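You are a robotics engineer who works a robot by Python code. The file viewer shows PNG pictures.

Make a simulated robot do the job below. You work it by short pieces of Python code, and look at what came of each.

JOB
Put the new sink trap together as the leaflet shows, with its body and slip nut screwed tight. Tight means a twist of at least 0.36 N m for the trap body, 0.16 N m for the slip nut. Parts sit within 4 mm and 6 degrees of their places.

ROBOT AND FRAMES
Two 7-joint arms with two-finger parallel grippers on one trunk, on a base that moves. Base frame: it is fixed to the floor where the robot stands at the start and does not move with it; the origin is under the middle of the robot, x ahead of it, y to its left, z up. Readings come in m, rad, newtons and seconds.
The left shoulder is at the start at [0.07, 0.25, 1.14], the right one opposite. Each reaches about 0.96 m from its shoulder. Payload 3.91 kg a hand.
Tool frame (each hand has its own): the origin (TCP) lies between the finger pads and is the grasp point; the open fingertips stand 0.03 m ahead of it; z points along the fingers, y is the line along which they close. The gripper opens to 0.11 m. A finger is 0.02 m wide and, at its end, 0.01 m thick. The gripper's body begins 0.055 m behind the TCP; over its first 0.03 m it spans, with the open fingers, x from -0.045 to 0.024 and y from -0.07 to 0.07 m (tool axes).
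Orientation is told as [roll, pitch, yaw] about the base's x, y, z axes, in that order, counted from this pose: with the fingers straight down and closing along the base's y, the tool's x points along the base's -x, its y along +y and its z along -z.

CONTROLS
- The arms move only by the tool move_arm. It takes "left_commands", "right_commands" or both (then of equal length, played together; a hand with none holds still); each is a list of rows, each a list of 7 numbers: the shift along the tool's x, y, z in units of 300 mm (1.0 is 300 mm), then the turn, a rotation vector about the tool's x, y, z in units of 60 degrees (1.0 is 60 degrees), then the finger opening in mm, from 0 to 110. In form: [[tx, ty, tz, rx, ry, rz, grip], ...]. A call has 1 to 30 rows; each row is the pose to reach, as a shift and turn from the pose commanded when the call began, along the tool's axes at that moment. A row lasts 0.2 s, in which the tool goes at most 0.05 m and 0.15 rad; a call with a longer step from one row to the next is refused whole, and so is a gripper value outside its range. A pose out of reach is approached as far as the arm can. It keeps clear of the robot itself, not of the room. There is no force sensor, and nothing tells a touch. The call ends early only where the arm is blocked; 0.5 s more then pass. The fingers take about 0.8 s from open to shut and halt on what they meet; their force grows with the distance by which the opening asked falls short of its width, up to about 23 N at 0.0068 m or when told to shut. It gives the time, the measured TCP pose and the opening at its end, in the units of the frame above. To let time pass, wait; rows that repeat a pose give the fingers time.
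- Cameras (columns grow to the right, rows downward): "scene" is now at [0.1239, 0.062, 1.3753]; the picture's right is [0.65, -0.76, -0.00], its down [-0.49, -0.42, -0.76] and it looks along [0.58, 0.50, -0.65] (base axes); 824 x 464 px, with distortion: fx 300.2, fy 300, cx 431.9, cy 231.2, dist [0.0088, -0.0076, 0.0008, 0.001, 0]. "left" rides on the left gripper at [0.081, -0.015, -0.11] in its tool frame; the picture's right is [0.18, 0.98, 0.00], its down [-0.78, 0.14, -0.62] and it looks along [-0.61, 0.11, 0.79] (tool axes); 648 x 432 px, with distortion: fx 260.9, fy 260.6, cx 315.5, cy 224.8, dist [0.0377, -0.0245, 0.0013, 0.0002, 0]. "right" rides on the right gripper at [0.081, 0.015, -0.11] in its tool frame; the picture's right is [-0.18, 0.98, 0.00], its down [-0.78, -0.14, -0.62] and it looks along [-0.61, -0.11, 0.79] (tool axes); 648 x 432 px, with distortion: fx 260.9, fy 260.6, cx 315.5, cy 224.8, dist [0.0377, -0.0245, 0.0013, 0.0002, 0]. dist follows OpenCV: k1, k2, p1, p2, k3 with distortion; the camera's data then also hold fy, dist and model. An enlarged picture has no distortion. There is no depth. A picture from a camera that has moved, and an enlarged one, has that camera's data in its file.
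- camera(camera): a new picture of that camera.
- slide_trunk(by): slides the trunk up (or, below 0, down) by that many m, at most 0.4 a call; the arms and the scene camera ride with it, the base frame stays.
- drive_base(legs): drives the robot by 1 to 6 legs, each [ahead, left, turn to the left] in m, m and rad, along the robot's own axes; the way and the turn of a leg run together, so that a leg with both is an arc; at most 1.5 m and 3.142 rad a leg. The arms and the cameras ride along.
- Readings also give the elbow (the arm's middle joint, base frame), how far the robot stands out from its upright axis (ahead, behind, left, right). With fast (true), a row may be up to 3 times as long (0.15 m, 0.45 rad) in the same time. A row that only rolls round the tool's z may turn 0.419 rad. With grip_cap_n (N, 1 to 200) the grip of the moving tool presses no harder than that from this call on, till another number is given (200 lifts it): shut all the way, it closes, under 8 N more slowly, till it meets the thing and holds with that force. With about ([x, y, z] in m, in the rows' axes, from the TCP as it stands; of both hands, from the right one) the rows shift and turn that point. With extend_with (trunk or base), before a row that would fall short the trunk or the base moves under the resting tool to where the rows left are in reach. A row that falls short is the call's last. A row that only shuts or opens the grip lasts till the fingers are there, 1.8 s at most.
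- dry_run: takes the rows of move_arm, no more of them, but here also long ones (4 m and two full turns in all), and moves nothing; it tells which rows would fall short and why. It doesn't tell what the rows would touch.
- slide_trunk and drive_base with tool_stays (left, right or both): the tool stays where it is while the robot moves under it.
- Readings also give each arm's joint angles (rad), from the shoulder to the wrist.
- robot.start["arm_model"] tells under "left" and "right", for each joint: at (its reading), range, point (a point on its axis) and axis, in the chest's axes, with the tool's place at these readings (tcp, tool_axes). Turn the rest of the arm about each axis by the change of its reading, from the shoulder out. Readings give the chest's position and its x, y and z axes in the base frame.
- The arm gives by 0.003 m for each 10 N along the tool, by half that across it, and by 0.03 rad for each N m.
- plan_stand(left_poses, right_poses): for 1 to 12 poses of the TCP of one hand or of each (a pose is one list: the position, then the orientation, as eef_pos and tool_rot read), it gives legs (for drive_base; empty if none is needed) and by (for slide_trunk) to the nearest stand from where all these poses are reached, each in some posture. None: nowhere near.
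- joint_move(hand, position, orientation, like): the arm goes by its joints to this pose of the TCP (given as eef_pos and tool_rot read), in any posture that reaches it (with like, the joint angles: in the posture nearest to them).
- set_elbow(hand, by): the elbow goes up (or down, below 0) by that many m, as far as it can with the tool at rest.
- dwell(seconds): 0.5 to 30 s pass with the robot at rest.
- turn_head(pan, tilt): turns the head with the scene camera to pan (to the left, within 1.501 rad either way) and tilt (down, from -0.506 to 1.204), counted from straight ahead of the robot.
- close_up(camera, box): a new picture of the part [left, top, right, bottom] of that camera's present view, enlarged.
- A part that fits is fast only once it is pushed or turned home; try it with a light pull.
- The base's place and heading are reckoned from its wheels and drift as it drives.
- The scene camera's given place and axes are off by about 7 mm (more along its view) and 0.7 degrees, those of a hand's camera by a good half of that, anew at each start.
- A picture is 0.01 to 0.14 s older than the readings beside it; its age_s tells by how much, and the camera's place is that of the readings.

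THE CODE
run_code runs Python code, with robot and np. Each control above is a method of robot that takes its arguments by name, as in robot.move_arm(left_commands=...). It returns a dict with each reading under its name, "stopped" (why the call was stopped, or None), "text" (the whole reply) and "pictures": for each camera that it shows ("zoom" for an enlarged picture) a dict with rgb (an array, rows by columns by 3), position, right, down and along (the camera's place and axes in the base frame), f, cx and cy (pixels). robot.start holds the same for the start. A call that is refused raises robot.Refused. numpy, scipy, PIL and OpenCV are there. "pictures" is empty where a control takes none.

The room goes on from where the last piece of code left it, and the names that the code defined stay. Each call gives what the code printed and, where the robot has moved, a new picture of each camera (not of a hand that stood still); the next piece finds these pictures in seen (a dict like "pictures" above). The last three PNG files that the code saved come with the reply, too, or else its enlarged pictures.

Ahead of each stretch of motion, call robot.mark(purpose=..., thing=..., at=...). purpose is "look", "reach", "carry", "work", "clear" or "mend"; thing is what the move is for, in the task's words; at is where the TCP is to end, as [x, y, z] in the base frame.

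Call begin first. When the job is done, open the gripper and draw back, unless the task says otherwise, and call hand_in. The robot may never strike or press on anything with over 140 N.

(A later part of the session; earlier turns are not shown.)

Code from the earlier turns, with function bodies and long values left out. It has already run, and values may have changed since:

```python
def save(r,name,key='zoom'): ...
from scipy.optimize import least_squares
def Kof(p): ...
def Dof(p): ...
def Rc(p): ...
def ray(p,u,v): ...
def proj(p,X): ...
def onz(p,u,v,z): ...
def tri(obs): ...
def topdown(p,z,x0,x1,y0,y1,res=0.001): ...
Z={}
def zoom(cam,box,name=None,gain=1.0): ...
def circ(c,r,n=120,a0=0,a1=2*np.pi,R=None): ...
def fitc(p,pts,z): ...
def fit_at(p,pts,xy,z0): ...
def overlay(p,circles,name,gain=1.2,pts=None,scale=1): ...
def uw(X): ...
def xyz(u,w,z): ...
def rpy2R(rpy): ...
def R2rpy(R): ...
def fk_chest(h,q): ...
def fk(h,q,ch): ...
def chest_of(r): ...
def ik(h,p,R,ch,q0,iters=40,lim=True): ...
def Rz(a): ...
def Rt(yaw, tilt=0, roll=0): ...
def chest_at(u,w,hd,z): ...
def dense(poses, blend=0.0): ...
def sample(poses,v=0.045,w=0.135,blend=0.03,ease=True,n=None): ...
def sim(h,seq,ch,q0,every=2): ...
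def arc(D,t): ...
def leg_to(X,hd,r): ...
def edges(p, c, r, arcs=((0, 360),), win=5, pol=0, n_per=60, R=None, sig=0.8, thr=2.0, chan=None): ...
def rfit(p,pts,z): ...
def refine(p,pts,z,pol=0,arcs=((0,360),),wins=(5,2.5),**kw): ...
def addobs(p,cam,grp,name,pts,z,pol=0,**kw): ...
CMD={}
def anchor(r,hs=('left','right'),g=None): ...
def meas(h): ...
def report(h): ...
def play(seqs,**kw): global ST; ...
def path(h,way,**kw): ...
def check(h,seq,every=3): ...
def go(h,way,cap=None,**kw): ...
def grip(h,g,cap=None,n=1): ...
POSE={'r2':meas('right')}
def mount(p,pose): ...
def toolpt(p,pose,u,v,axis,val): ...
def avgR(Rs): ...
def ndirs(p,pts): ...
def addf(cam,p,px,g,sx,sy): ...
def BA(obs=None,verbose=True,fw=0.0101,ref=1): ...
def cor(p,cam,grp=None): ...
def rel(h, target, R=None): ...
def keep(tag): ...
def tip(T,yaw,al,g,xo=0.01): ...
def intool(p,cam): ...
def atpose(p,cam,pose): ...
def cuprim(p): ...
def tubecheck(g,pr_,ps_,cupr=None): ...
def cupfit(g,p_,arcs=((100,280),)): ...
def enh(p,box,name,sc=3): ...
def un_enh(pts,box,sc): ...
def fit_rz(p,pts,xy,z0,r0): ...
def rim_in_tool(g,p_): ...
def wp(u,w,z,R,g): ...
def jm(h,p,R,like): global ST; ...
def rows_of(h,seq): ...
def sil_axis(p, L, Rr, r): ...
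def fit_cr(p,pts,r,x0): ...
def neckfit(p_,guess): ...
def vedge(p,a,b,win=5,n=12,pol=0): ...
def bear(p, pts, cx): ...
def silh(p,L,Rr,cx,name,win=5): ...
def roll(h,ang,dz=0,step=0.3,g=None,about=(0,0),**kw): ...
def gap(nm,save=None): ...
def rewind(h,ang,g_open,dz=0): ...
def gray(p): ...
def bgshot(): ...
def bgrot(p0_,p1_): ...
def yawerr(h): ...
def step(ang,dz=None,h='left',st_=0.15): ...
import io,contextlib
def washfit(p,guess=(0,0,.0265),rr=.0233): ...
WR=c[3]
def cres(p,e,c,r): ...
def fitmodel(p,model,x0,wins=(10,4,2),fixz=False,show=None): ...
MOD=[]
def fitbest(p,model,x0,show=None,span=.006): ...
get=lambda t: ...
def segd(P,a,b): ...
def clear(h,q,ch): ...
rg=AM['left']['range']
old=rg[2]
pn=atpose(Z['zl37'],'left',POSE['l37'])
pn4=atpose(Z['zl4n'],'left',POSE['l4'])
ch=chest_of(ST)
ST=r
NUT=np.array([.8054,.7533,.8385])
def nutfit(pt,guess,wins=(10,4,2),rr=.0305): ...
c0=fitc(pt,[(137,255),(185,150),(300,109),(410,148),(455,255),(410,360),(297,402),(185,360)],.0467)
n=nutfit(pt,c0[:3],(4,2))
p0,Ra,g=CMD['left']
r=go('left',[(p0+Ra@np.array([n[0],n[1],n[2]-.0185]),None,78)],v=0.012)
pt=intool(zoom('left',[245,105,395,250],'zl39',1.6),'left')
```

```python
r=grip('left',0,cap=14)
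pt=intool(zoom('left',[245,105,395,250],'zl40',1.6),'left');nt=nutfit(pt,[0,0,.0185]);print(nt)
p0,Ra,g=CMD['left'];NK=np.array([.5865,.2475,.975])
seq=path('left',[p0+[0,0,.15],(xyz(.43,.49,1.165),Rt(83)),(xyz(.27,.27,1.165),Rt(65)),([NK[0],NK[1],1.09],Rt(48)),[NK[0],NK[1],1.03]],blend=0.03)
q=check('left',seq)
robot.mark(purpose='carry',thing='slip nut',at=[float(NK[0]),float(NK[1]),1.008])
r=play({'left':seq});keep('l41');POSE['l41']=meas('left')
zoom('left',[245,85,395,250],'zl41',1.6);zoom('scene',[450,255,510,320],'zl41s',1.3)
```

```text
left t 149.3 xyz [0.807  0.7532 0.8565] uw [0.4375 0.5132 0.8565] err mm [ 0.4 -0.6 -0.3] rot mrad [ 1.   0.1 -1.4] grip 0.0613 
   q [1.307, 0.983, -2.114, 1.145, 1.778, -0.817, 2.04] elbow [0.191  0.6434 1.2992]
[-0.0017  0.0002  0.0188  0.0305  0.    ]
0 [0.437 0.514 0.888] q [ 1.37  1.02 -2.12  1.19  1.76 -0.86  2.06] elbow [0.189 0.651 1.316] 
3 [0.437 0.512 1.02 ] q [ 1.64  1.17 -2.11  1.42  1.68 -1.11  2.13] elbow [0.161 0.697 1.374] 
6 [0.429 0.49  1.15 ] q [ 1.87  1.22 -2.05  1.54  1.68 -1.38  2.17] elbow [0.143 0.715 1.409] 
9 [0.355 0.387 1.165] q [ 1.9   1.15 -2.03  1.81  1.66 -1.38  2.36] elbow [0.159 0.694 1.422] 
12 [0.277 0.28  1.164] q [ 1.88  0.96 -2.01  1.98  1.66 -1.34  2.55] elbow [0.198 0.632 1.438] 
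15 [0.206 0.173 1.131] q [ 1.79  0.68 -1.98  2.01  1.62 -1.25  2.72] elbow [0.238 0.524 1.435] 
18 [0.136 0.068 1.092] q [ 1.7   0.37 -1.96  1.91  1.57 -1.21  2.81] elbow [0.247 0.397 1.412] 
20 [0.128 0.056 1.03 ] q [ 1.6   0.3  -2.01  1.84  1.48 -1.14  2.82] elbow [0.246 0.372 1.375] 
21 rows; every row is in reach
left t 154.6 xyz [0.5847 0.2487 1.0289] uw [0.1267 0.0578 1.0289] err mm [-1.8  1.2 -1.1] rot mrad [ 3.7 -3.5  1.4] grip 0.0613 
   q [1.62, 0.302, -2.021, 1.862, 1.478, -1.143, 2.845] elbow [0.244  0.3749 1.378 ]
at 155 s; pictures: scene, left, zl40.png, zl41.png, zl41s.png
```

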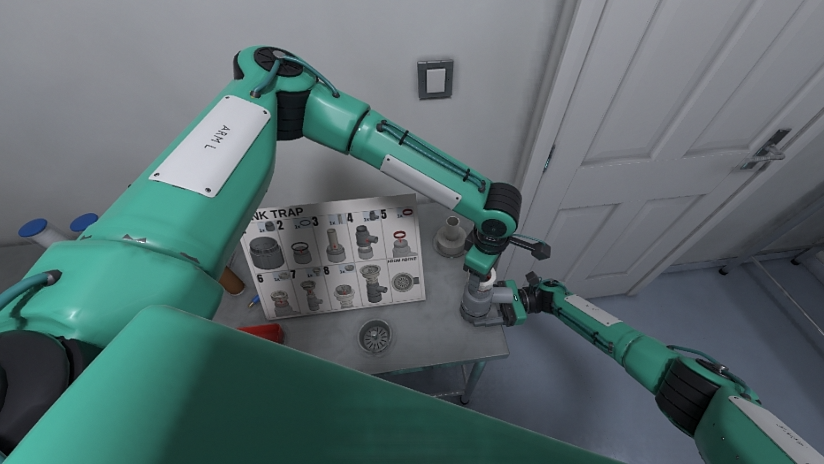

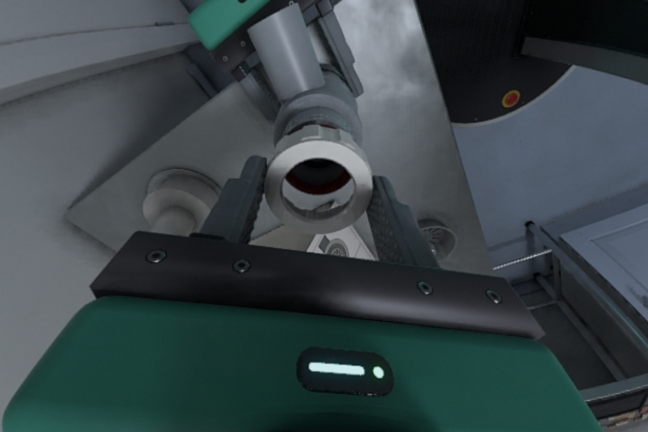

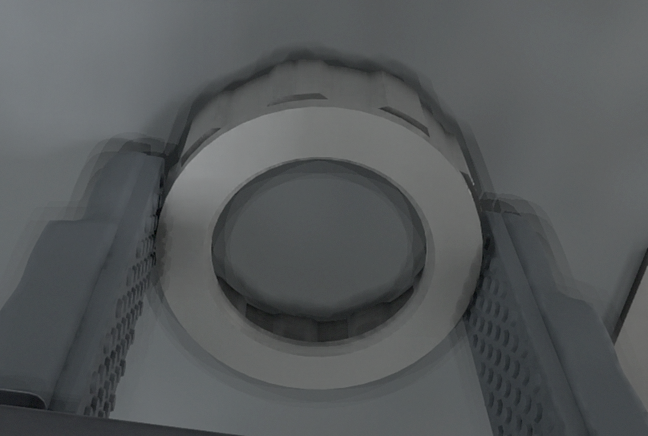

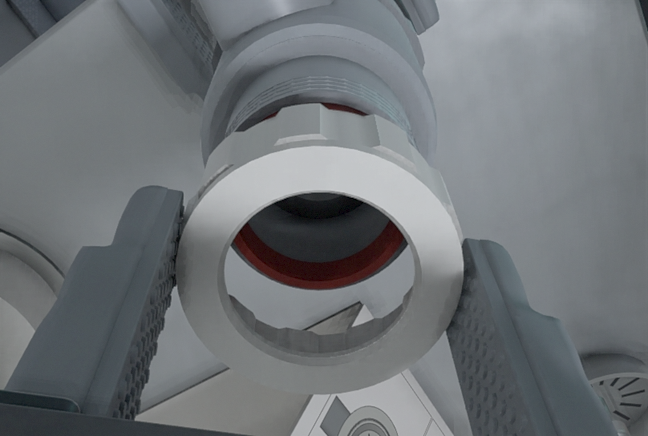

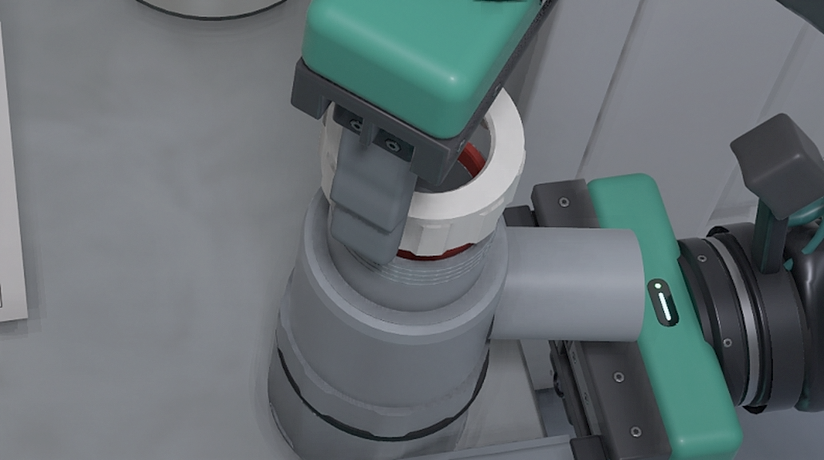

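```python
pt=intool(Z['zl41'],'left')
MOD2=[(m[0],m[1],((-55,55),)) for m in MOD[:3]]
WM=[(0.0289-0.0364,WR,((140,220),))]
def fitneck(pt,z,show=None,x0=0.,y0=0.):
    best=None
    for dx in np.arange(-.004,.0041,.002):
        for dy in(-.002,0,.002):
            x,e=fitmodel(pt,MOD2,[x0+dx,y0+dy,z],wins=(5,2.5))
            if best is None or e<best[1]:best=(x,e)
    a=fitmodel(pt,MOD2,best[0],wins=(2,),show=show)
    cam=pt['position'];v=a[0]+[0,0,.033]-cam;xz=a[0]+v*(z-a[0][2])/v[2]
    return a,xz
print(fitneck(pt,.0567,'a.png'))
print('nut',nutfit(pt,[-.0017,0,.0188],(4,2)) )
c,e=refine(pt,[(232,245),(255,272),(290,286),(320,289),(355,285),(385,268),(408,243)],.0492,0,arcs=((135,225),),wins=(3,2),chan=(1,-.5,-.5),n_per=120)
s_=least_squares(lambda y:cres(pt,e,np.array([y[0],y[1],.0492]),WR),[0,0],x_scale=1e-3);print('washer',s_.x)
```

```text
((array([ 0.0063, -0.0011,  0.0417]), np.float64(0.026750308673856305)), array([0.0007, 0.    , 0.0567]))
nut [-0.0016  0.0002  0.0188  0.0305  0.    ]
washer [ 0.0021 -0.0005]
at 155 s; pictures: a.png
```

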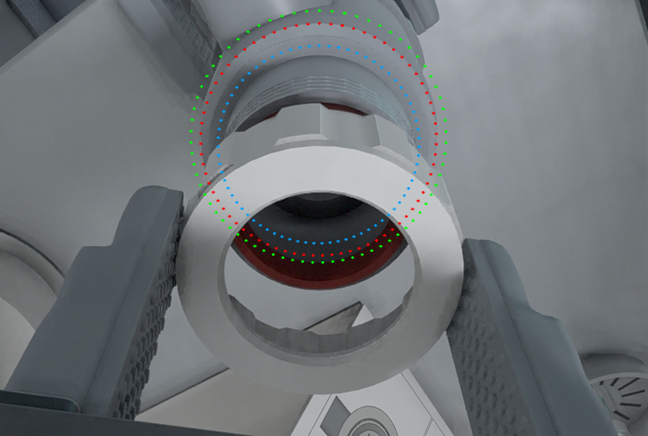

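```python
def fitneck(pt,z,show=None,x0=0.,y0=0.,span=.003):
    res=[]
    for dx in np.arange(-span,span+1e-4,.0015):
        for dy in(-.0015,0,.0015):
            res.append(fitmodel(pt,MOD2,[x0+dx,y0+dy,z],wins=(5,2.5),fixz=True))
    best=min(res,key=lambda a:a[1])
    return fitmodel(pt,MOD2,best[0],wins=(2,),show=show,fixz=True)
for z in(.055,.0567,.058): print(fitneck(pt,z,'a.png' if z==.0567 else None))
```

```text
(array([ 0.0009, -0.    ,  0.055 ]), np.float64(0.11296195714334545))
(array([0.0006, 0.0001, 0.0567]), np.float64(0.07500645221329705))
(array([0.0003, 0.0002, 0.058 ]), np.float64(0.062493857494835825))
at 155 s; pictures: a.png
```

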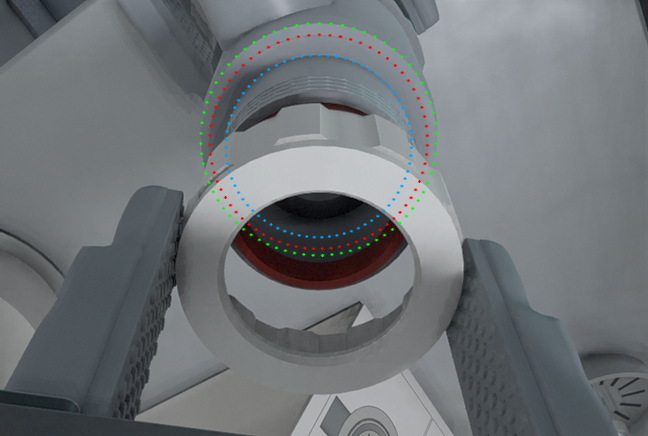

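```python
p0,Ra,g=CMD['left'];d=Ra@np.array([.0026,-.0001,0])
r=play({'left':[(p0+d*f+[0,0,dz],Ra,g) for f,dz in((.6,-.003),(1,-.007),(1,-.011),(1,-.0135))]});keep('l42');POSE['l42']=meas('left')
pt=intool(zoom('left',[245,85,395,250],'zl42',1.6),'left');zz=.0364+meas('left')[0][2]-1.0086
print(fitneck(pt,zz,'a.png',-.002))
zoom('scene',[450,255,510,320],'zl42s',1.3)
```

```text
left t 155.6 xyz [0.5864 0.2463 1.0155] uw [0.128  0.0552 1.0155] err mm [ 1.2  1.1 -1. ] rot mrad [ 4.8 -1.8  1.4] grip 0.0613 
   q [1.593, 0.29, -2.028, 1.836, 1.461, -1.133, 2.843] elbow [0.2451 0.368  1.3674]
(array([-0.0018,  0.0028,  0.0433]), np.float64(0.060818138350925144))
at 156 s; pictures: scene, left, zl42.png, a.png, zl42s.png
```

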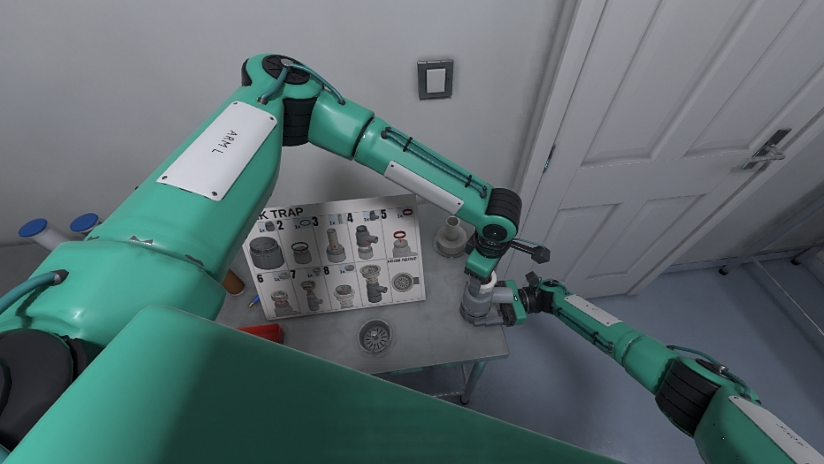

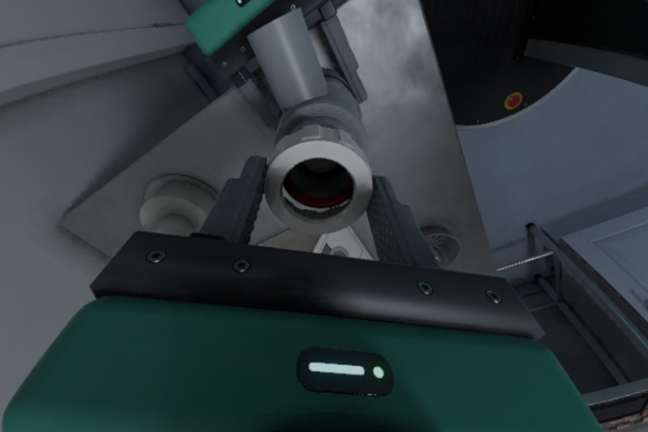

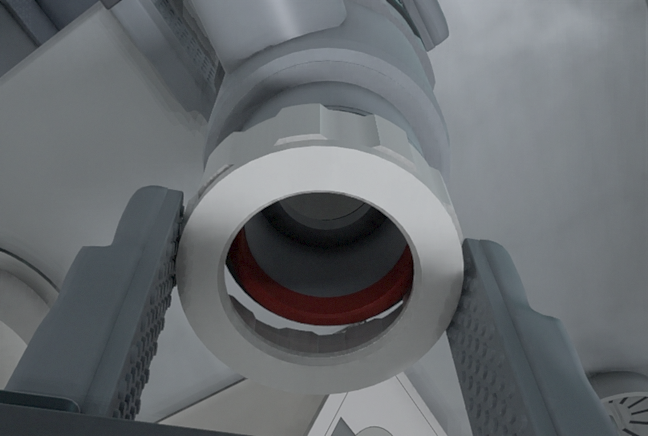

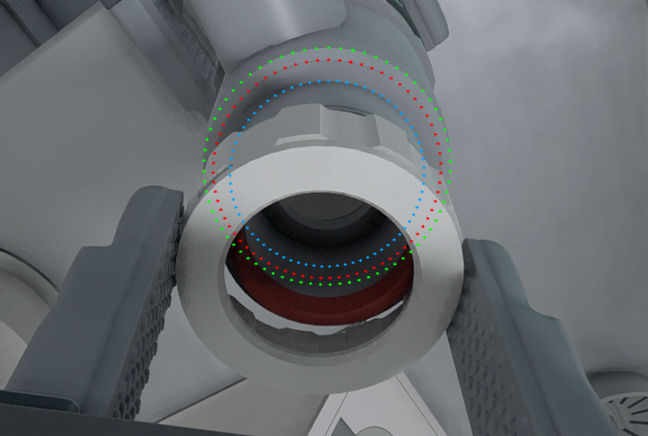

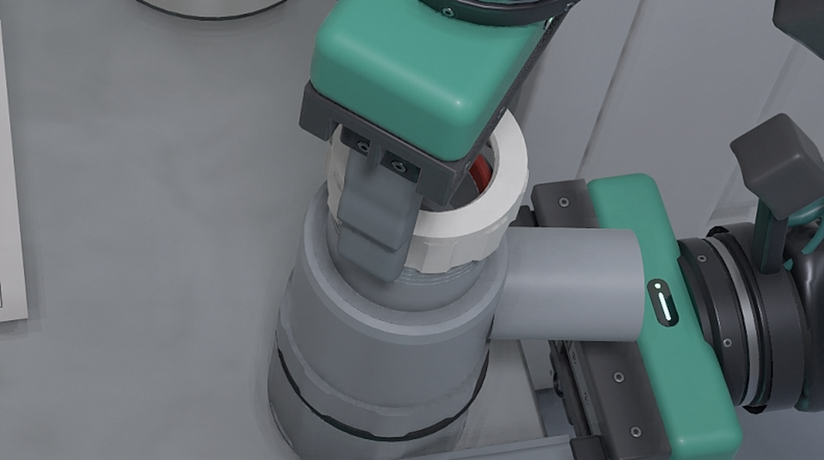

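```python
p0,Ra,g=CMD['left'];d=Ra@np.array([.0004,.0022,0])
r=play({'left':[(p0+d*.6,Ra,g),(p0+d+[0,0,-.001],Ra,g)]})
pt=intool(zoom('left',[245,85,395,250],'zl43',1.6),'left');zz=.0364+meas('left')[0][2]-1.0086
x,e=fitneck(pt,zz,None,-.002);print(x,e)
off=np.array([x[0]+.0007+.0016,x[1]-.0001-.0002,0]);print(off)
if np.linalg.norm(off)<.0013:
    p0=CMD['left'][0];d=Ra@off*.7
    r=play({'left':[(p0+d+[0,0,dz],Ra,g) for dz in(-.0015,-.0035,-.0055,-.0075)]})
    pt=intool(zoom('left',[245,85,395,250],'zl44',1.6),'left');zz=.0364+meas('left')[0][2]-1.0086
    print(fitneck(pt,zz,None,-.002));zoom('scene',[450,255,510,320],'zl44s',1.3)
```

```text
left t 156.3 xyz [0.5838 0.247  1.0141] uw [0.1256 0.0563 1.0141] err mm [ 0.7  1.  -1.4] rot mrad [ 2.  -2.4  0.4] grip 0.0613 
   q [1.592, 0.29, -2.032, 1.843, 1.452, -1.131, 2.852] elbow [0.2423 0.3689 1.3621]
[-0.003   0.0001  0.0419] 0.05246231395632586
[-0.0007 -0.0002  0.    ]
left t 157.3 xyz [0.5846 0.2453 1.0107] uw [0.126  0.0545 1.0107] err mm [ 1.1 -1.1  2.7] rot mrad [-0.7 -3.1  0.4] grip 0.0613 
   q [1.583, 0.29, -2.033, 1.838, 1.445, -1.126, 2.85] elbow [0.2469 0.3658 1.3654]
(array([-0.0024,  0.0006,  0.0385]), np.float64(0.04927583044938427))
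at 157 s; pictures: scene, left, zl43.png, zl44.png, zl44s.png
```

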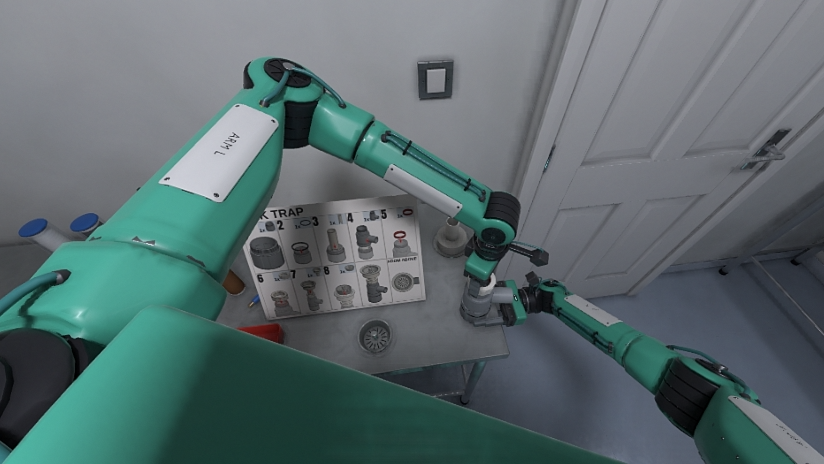

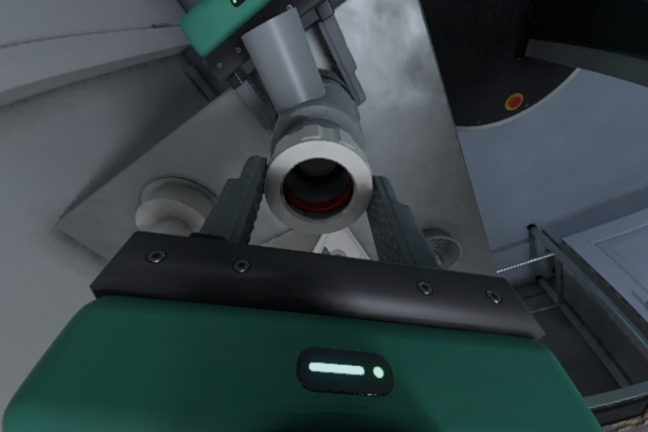

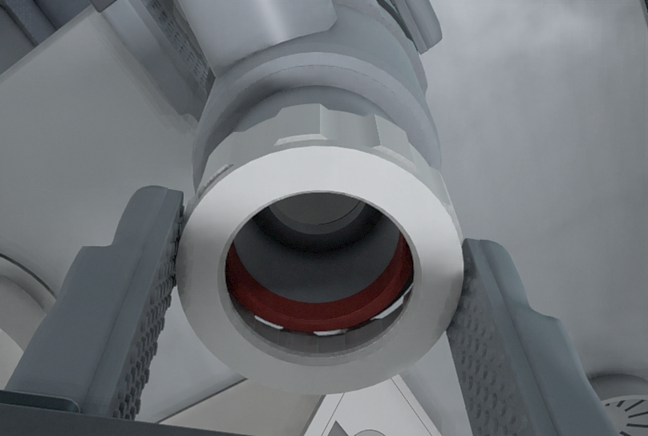

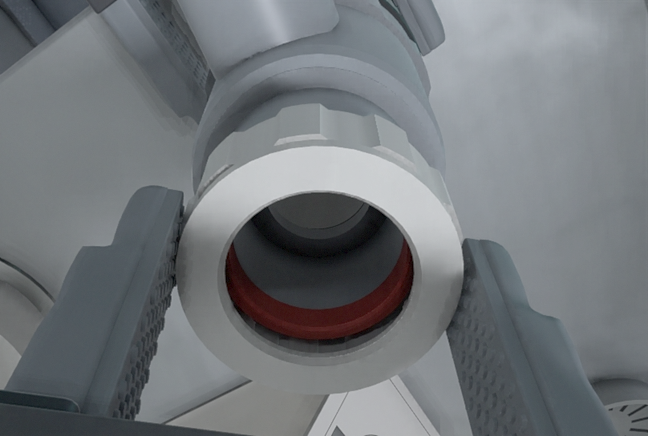

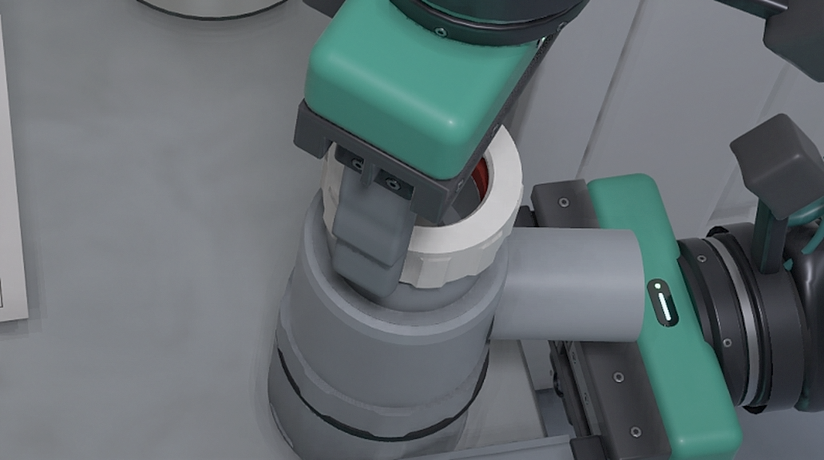

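```python
robot.mark(purpose='work',thing='slip nut',at=[float(NK[0]),float(NK[1]),1.002])
def washtop(nm=None):
    pt=intool(zoom('left',[245,85,395,250],nm,1.6),'left');return pt
try: r=roll('left',2.8,dz=.0005,step=.28,about=(-.0016,.0002))
except robot.Refused as e: print('refused',e)
report('right');pt=washtop('zl45');print(fitneck(pt,.0364+meas('left')[0][2]-1.0086,None,-.002))
```

```text
left t 159.7 xyz [0.5851 0.2485 1.0092] uw [0.1271 0.0576 1.0092] err mm [ 0.8 -0.9  1.7] rot mrad [-3.9  0.8 -0.6] grip 0.0613 
   q [1.644, 0.26, -2.117, 1.838, 1.494, -1.042, 0.052] elbow [0.2408 0.3578 1.389 ]
right t 159.7 xyz [0.5872 0.2292 0.8411] uw [0.1256 0.0382 0.8411] err mm [-1.6 -0.6 -0.6] rot mrad [ 0.8  1.3 -2. ] grip 0.0747 
   q [0.705, 0.283, -1.417, 0.819, -0.489, 1.36, -2.201] elbow [-0.1698 -0.2003  1.0747]
(array([-0.0026,  0.0004,  0.037 ]), np.float64(0.0599367841318775))
at 160 s; pictures: scene, left, zl45.png
```

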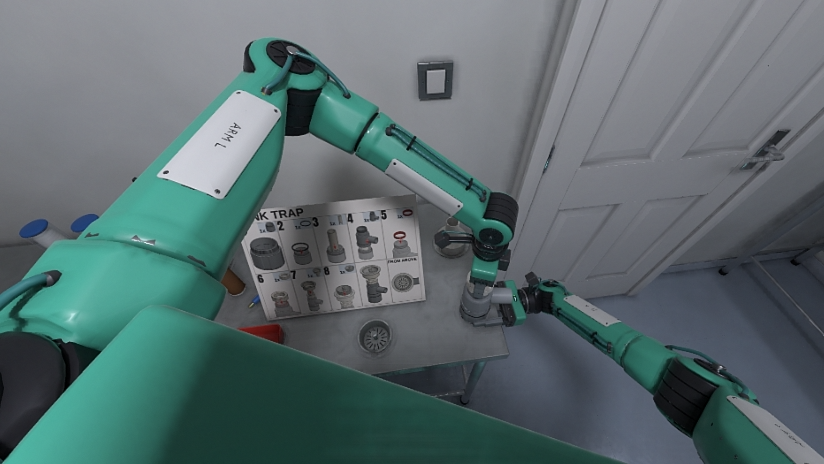

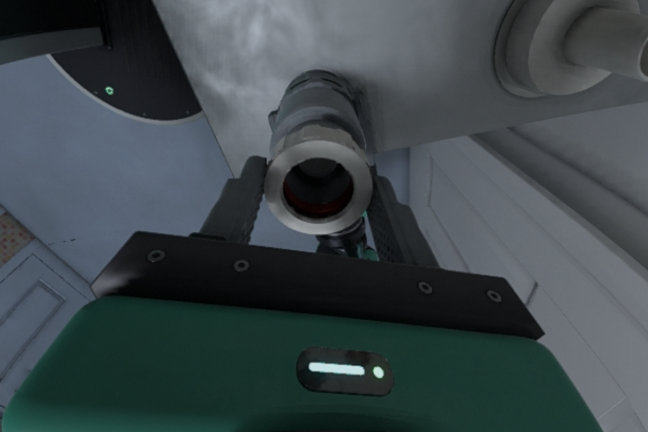

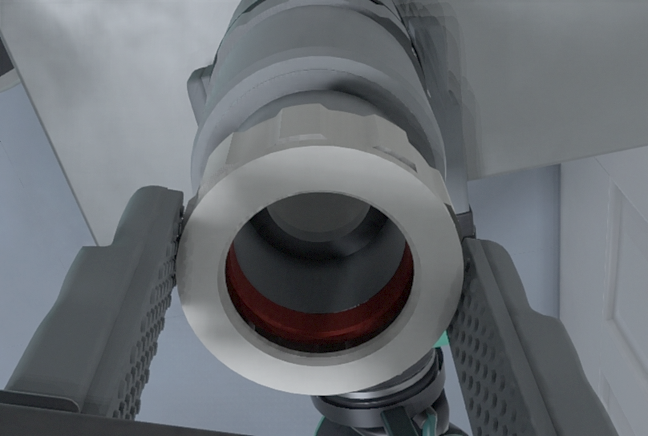

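```python
r=roll('left',2.85,dz=.0008,step=.32,about=(-.0016,.0002))
pt=washtop('zl46');print(yawerr('left'),yawerr('right'))
p0,Ra,g=CMD['left'];pc=p0+Ra@np.array([-.0016,.0002,0]);n=14
r=play({'left':[(p0,Ra,78)]+[(p0+(pc-p0)*k/n+[0,0,.0015*k/n],Ra@Rz(-5.6*k/n),78) for k in range(1,n+1)]})
pt=washtop('zl47');print(nutfit(pt,[0,0,.0188],(12,4,2)))
```

```text
left t 162.0 xyz [0.5857 0.2466 1.0076] uw [0.1273 0.0556 1.0076] err mm [1.2 0.3 0.9] rot mrad [-1.  -0.1 -2.8] grip 0.0613 
   q [1.679, 0.227, -2.169, 1.827, 1.525, -0.988, -2.794] elbow [0.2403 0.346  1.4049]
-2.8 -6.0
left t 165.7 xyz [0.5847 0.2476 1.0075] uw [0.1265 0.0567 1.0075] err mm [ 0.6 -0.2 -0.7] rot mrad [ 3.3 -2.3  1.4] grip 0.0783 
   q [1.588, 0.29, -2.042, 1.841, 1.45, -1.121, 2.801] elbow [0.2451 0.367  1.3632]
[-0.0008 -0.0009  0.02    0.0305  0.    ]
at 166 s; pictures: scene, left, zl46.png, zl47.png
```

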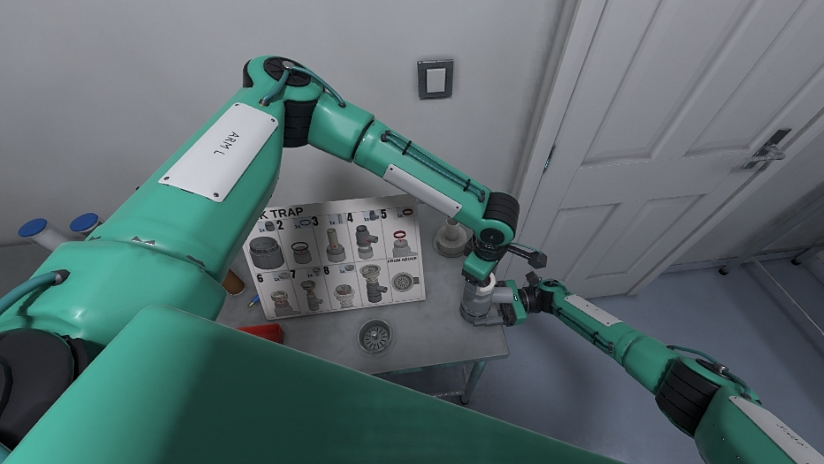

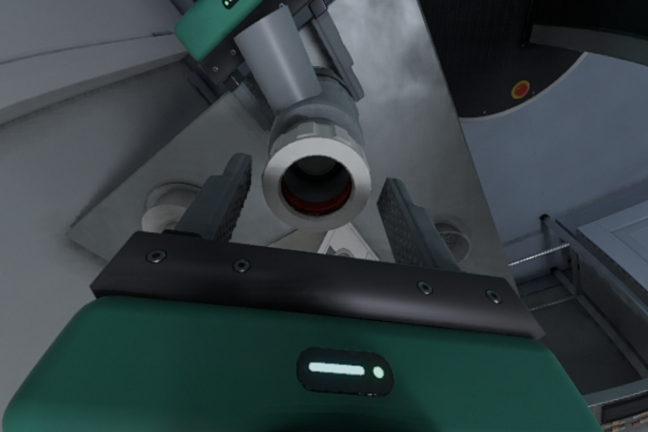

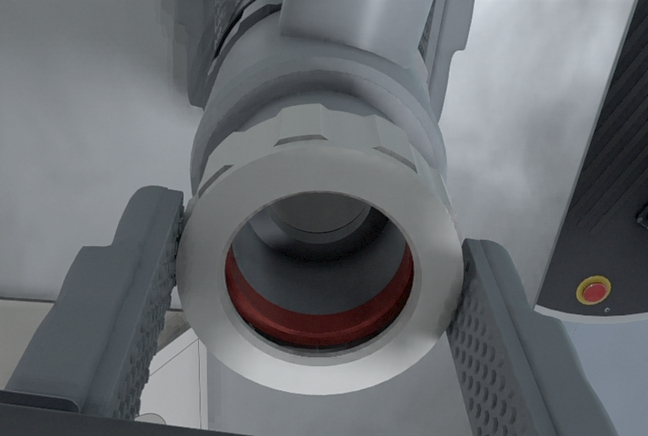

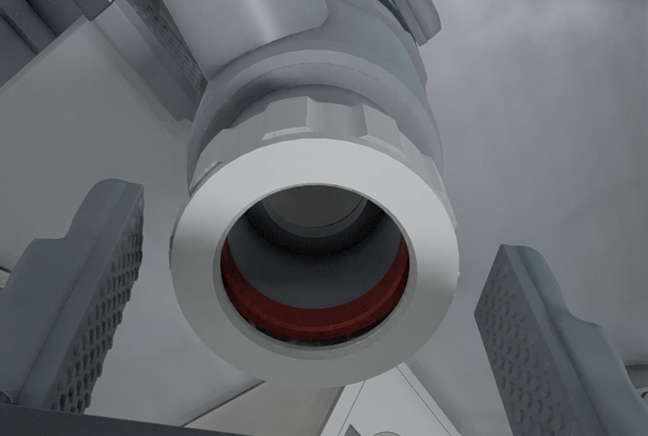

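```python
p0,Ra,g=CMD['left'];r=play({'left':[(p0+Ra@np.array([-.0005,-.0006,0]),Ra,68)]})
r=grip('left',0,cap=9)
pt=washtop('zl48');print(nutfit(pt,[0,0,.0195],(12,4,2)))
BG0=bgshot=None
def bgshot(): return zoom('right',[5,190,125,290])
BG0=bgshot();print(yawerr('left'),yawerr('right'))
def step(ang,st_=0.3,pitch=.003):
    with contextlib.redirect_stdout(io.StringIO()): r=roll('left',ang,dz=ang*pitch/6.28,step=st_)
    print('step',ang,r['stopped'],'yaw err L',yawerr('left'),'R',yawerr('right'),'bg',bgrot(BG0,bgshot()),'q7',ST['left_joint angles'][6],'grip',ST['left_grip_width'],'z',ST['left_eef_pos'][2],'err',np.round((meas('left')[0]-CMD['left'][0])*1e3,1))
    return yawerr('left')
tot=0
for a in(3.5,2.1):
    e=step(a,.35);tot+=a
    if e>3.5: break
print(tot);pt=washtop('zl49')
```

```text
left t 166.2 xyz [0.5848 0.2472 1.0082] uw [0.1266 0.0563 1.0082] err mm [-0.1 -0.7 -0. ] rot mrad [2.2 3.3 4.4] grip 0.0687 
   q [1.587, 0.29, -2.04, 1.834, 1.457, -1.122, 2.796] elbow [0.2451 0.367  1.3632]
left t 167.2 xyz [0.5848 0.2477 1.0083] uw [0.1267 0.0568 1.0083] err mm [-0.1 -0.2  0.1] rot mrad [-1.9  6.1  4.4] grip 0.0619 
   q [1.587, 0.295, -2.037, 1.836, 1.457, -1.119, 2.793] elbow [0.2437 0.3692 1.3642]
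[0.0002 0.0002 0.0199 0.0305 0.    ]
4.4 -1.0
step 3.5 None yaw err L -0.6 R -6.1 bg [0.3 3. ] q7 -0.696 grip 0.0617 z 1.0071 err [-1.3 -0.3  0.6]
step 2.1 None yaw err L 6.2 R -4.1 bg [0.2 1.3] q7 -2.786 grip 0.0613 z 1.0042 err [ 0.2 -0.2 -1.3]
5.6
at 172 s; pictures: scene, right, left, zl48.png, zl49.png
```

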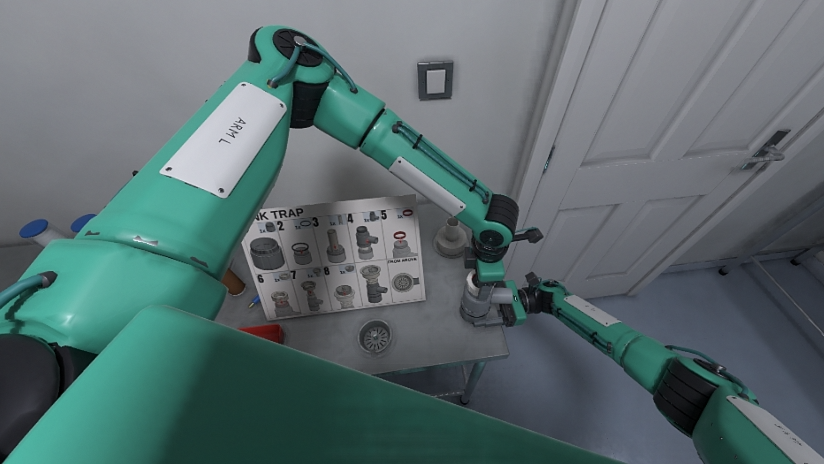

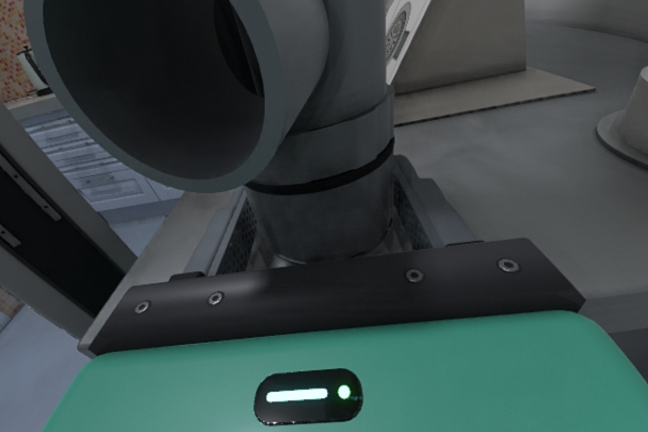

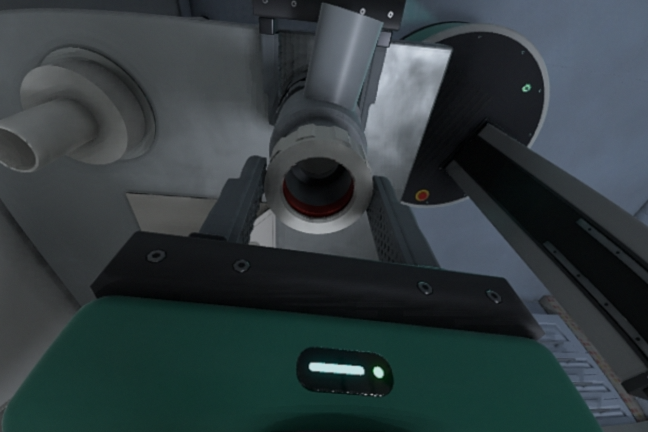

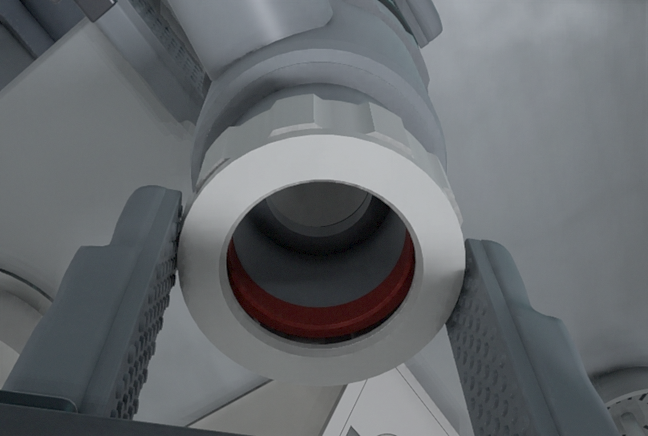

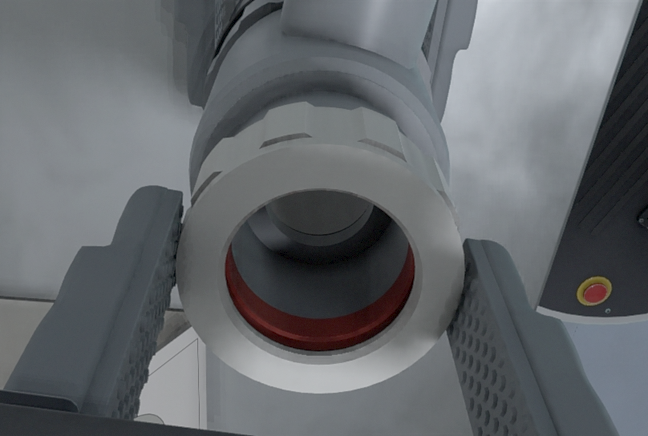

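```python
r=rewind('left',4.2,78,dz=-.0005)
pt=washtop('zl50');n=nutfit(pt,[0,0,.0188],(12,4,2));print(n)
BG0=bgshot();print('free',yawerr('left'),yawerr('right'))
r=grip('left',0,cap=12)
pt=washtop('zl51');print(bgrot(BG0,bgshot()))
tot=0
for a in(.6,.45,.45,.45):
    e=step(a,.15);tot+=a
    b=bgrot(BG0,bgshot())
    if e>6 or b[0]<-7: break
print(tot);pt=washtop('zl52')
```

```text
left t 175.6 xyz [0.5843 0.2496 1.0072] uw [0.1265 0.0588 1.0072] err mm [-0.6  1.7  1.2] rot mrad [ 2.7 -1.2 -1.6] grip 0.0776 
   q [1.618, 0.271, -2.089, 1.834, 1.471, -1.075, 1.403] elbow [0.2422 0.3587 1.3777]
[-0.0014 -0.0013  0.0204  0.0305  0.0001]
free -1.6 -2.0
left t 177.0 xyz [0.5842 0.2483 1.0072] uw [0.1262 0.0575 1.0072] err mm [-0.7  0.4  1.2] rot mrad [ 1.3  0.5 -1.6] grip 0.062 
   q [1.618, 0.271, -2.087, 1.833, 1.475, -1.075, 1.4] elbow [0.2422 0.3587 1.3777]
[0.9 0.7]
step 0.6 None yaw err L 1.4 R -3.1 bg [3.3 5.8] q7 0.799 grip 0.062 z 1.0056 err [-1.  -1.1 -0.1]
step 0.45 None yaw err L -2.6 R -3.0 bg [-1.2  2.9] q7 0.354 grip 0.0619 z 1.0058 err [-0.5  0.7  0.3]
step 0.45 None yaw err L -2.6 R -5.1 bg [-1.4  5.4] q7 -0.099 grip 0.0619 z 1.0055 err [ 0.6 -0.7  0.2]
step 0.45 None yaw err L -0.6 R -0.1 bg [6.3 6.3] q7 -0.552 grip 0.0619 z 1.0052 err [-0.2 -0.1  0.1]
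1.95
at 181 s; pictures: scene, right, left, zl50.png, zl51.png, zl52.png
```

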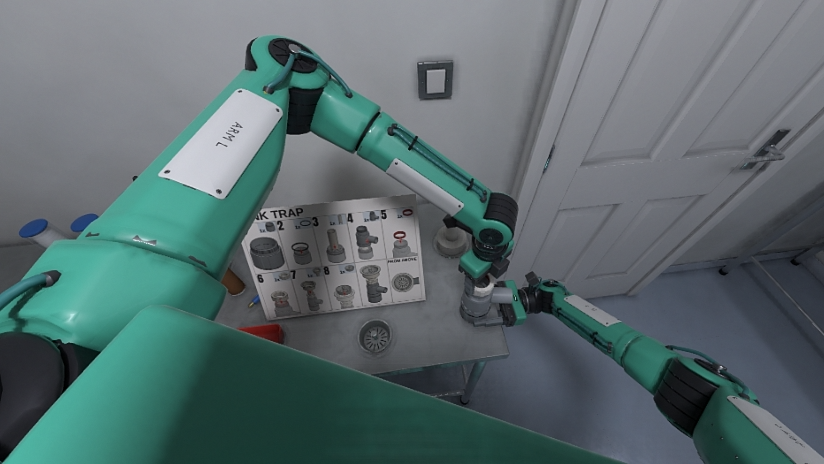

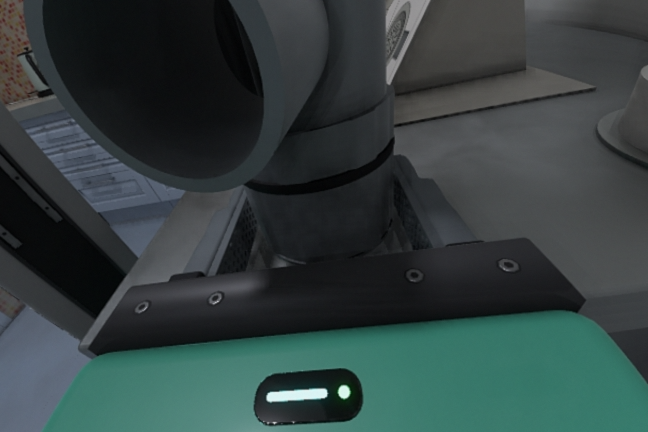

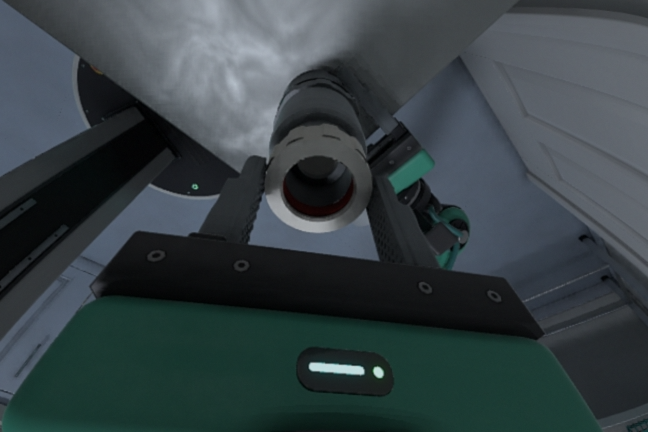

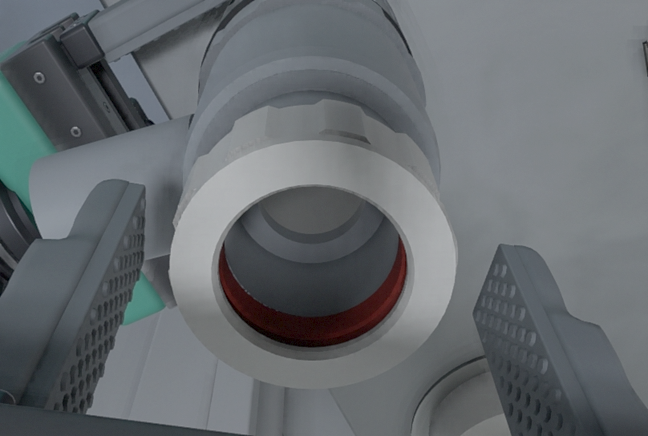

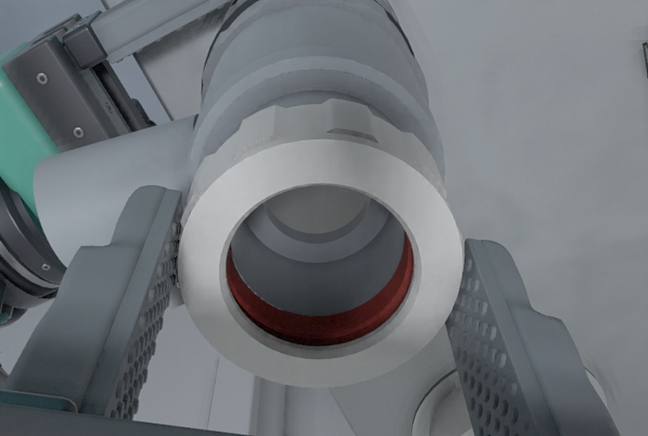

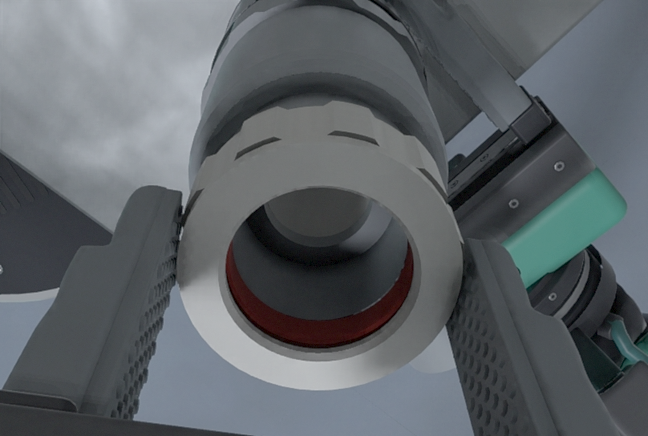

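```python
tot=0
for a in(.75,.75,.75):
    e=step(a,.25);tot+=a
    b=bgrot(BG0,bgshot())
    if e>6 or b[0]<-7: break
print(tot);pt=washtop('zl53')
```

```text
step 0.75 None yaw err L -3.6 R -6.1 bg [0.3 4.2] q7 -1.299 grip 0.0619 z 1.0047 err [-0.6 -0.3 -0. ]
step 0.75 None yaw err L -1.8 R -2.1 bg [1.1 5.4] q7 -2.049 grip 0.0619 z 1.0036 err [ 0.8 -0.2 -0.8]
step 0.75 None yaw err L -1.8 R -1.0 bg [0.6 2.5] q7 -2.796 grip 0.0617 z 1.0039 err [-2.1 -0.8 -0.1]
2.25
at 184 s; pictures: scene, right, left, zl53.png
```

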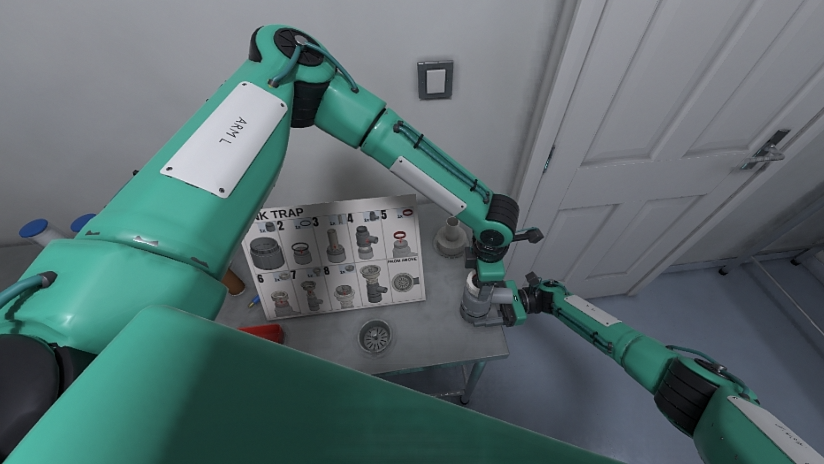

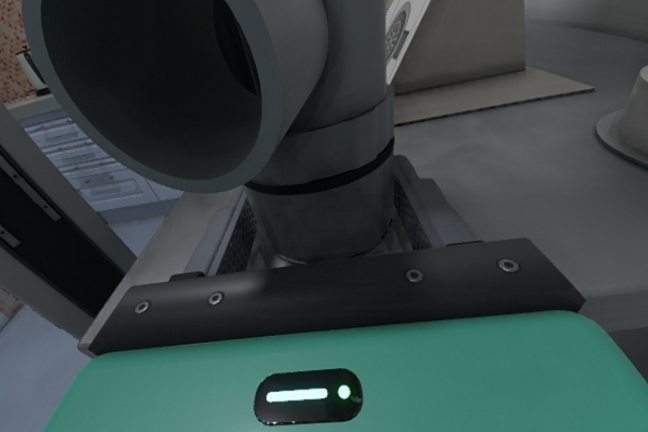

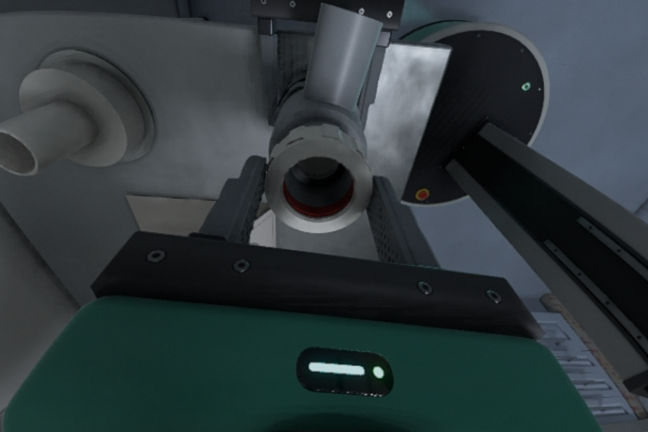

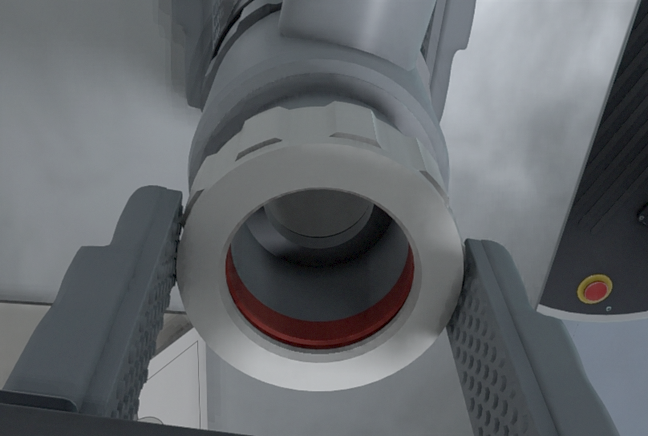

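```python
r=rewind('left',5.4,78)
pt=washtop('zl54');n=nutfit(pt,[0,0,.0198],(12,4,2));print(n)
BG0=bgshot();print('free',yawerr('left'),yawerr('right'))
r=grip('left',0,cap=12)
pt=washtop('zl55');print(bgrot(BG0,bgshot()))
tot=0
for a in(.6,.6,.6,.6,.6,.5,.5,.5):
    e=step(a,.2);tot+=a
    b=bgrot(BG0,bgshot())
    if e>5 or b[0]<-6: break
print(tot);pt=washtop('zl56')
```

```text
left t 188.1 xyz [0.5852 0.2497 1.0038] uw [0.1274 0.0587 1.0038] err mm [ 0.3  1.8 -0.2] rot mrad [3.6 3.5 8.4] grip 0.0778 
   q [1.574, 0.291, -2.04, 1.827, 1.449, -1.119, 2.595] elbow [0.2442 0.3678 1.3626]
[ 0.0013 -0.0002  0.017   0.0305  0.0001]
free 8.4 1.0
left t 189.4 xyz [0.5847 0.2498 1.0036] uw [0.1269 0.0589 1.0036] err mm [-0.2  1.9 -0.4] rot mrad [-0.7  2.1  1.4] grip 0.0623 
   q [1.59, 0.288, -2.054, 1.833, 1.454, -1.103, 2.595] elbow [0.2465 0.3658 1.3645]
[-0.2 -0. ]
step 0.6 None yaw err L -4.6 R 0.1 bg [-7.4 -5.8] q7 2.0 grip 0.0623 z 1.0039 err [-0.9  0.5  0.2]
0.6
at 190 s; pictures: scene, right, left, zl54.png, zl55.png, zl56.png
```

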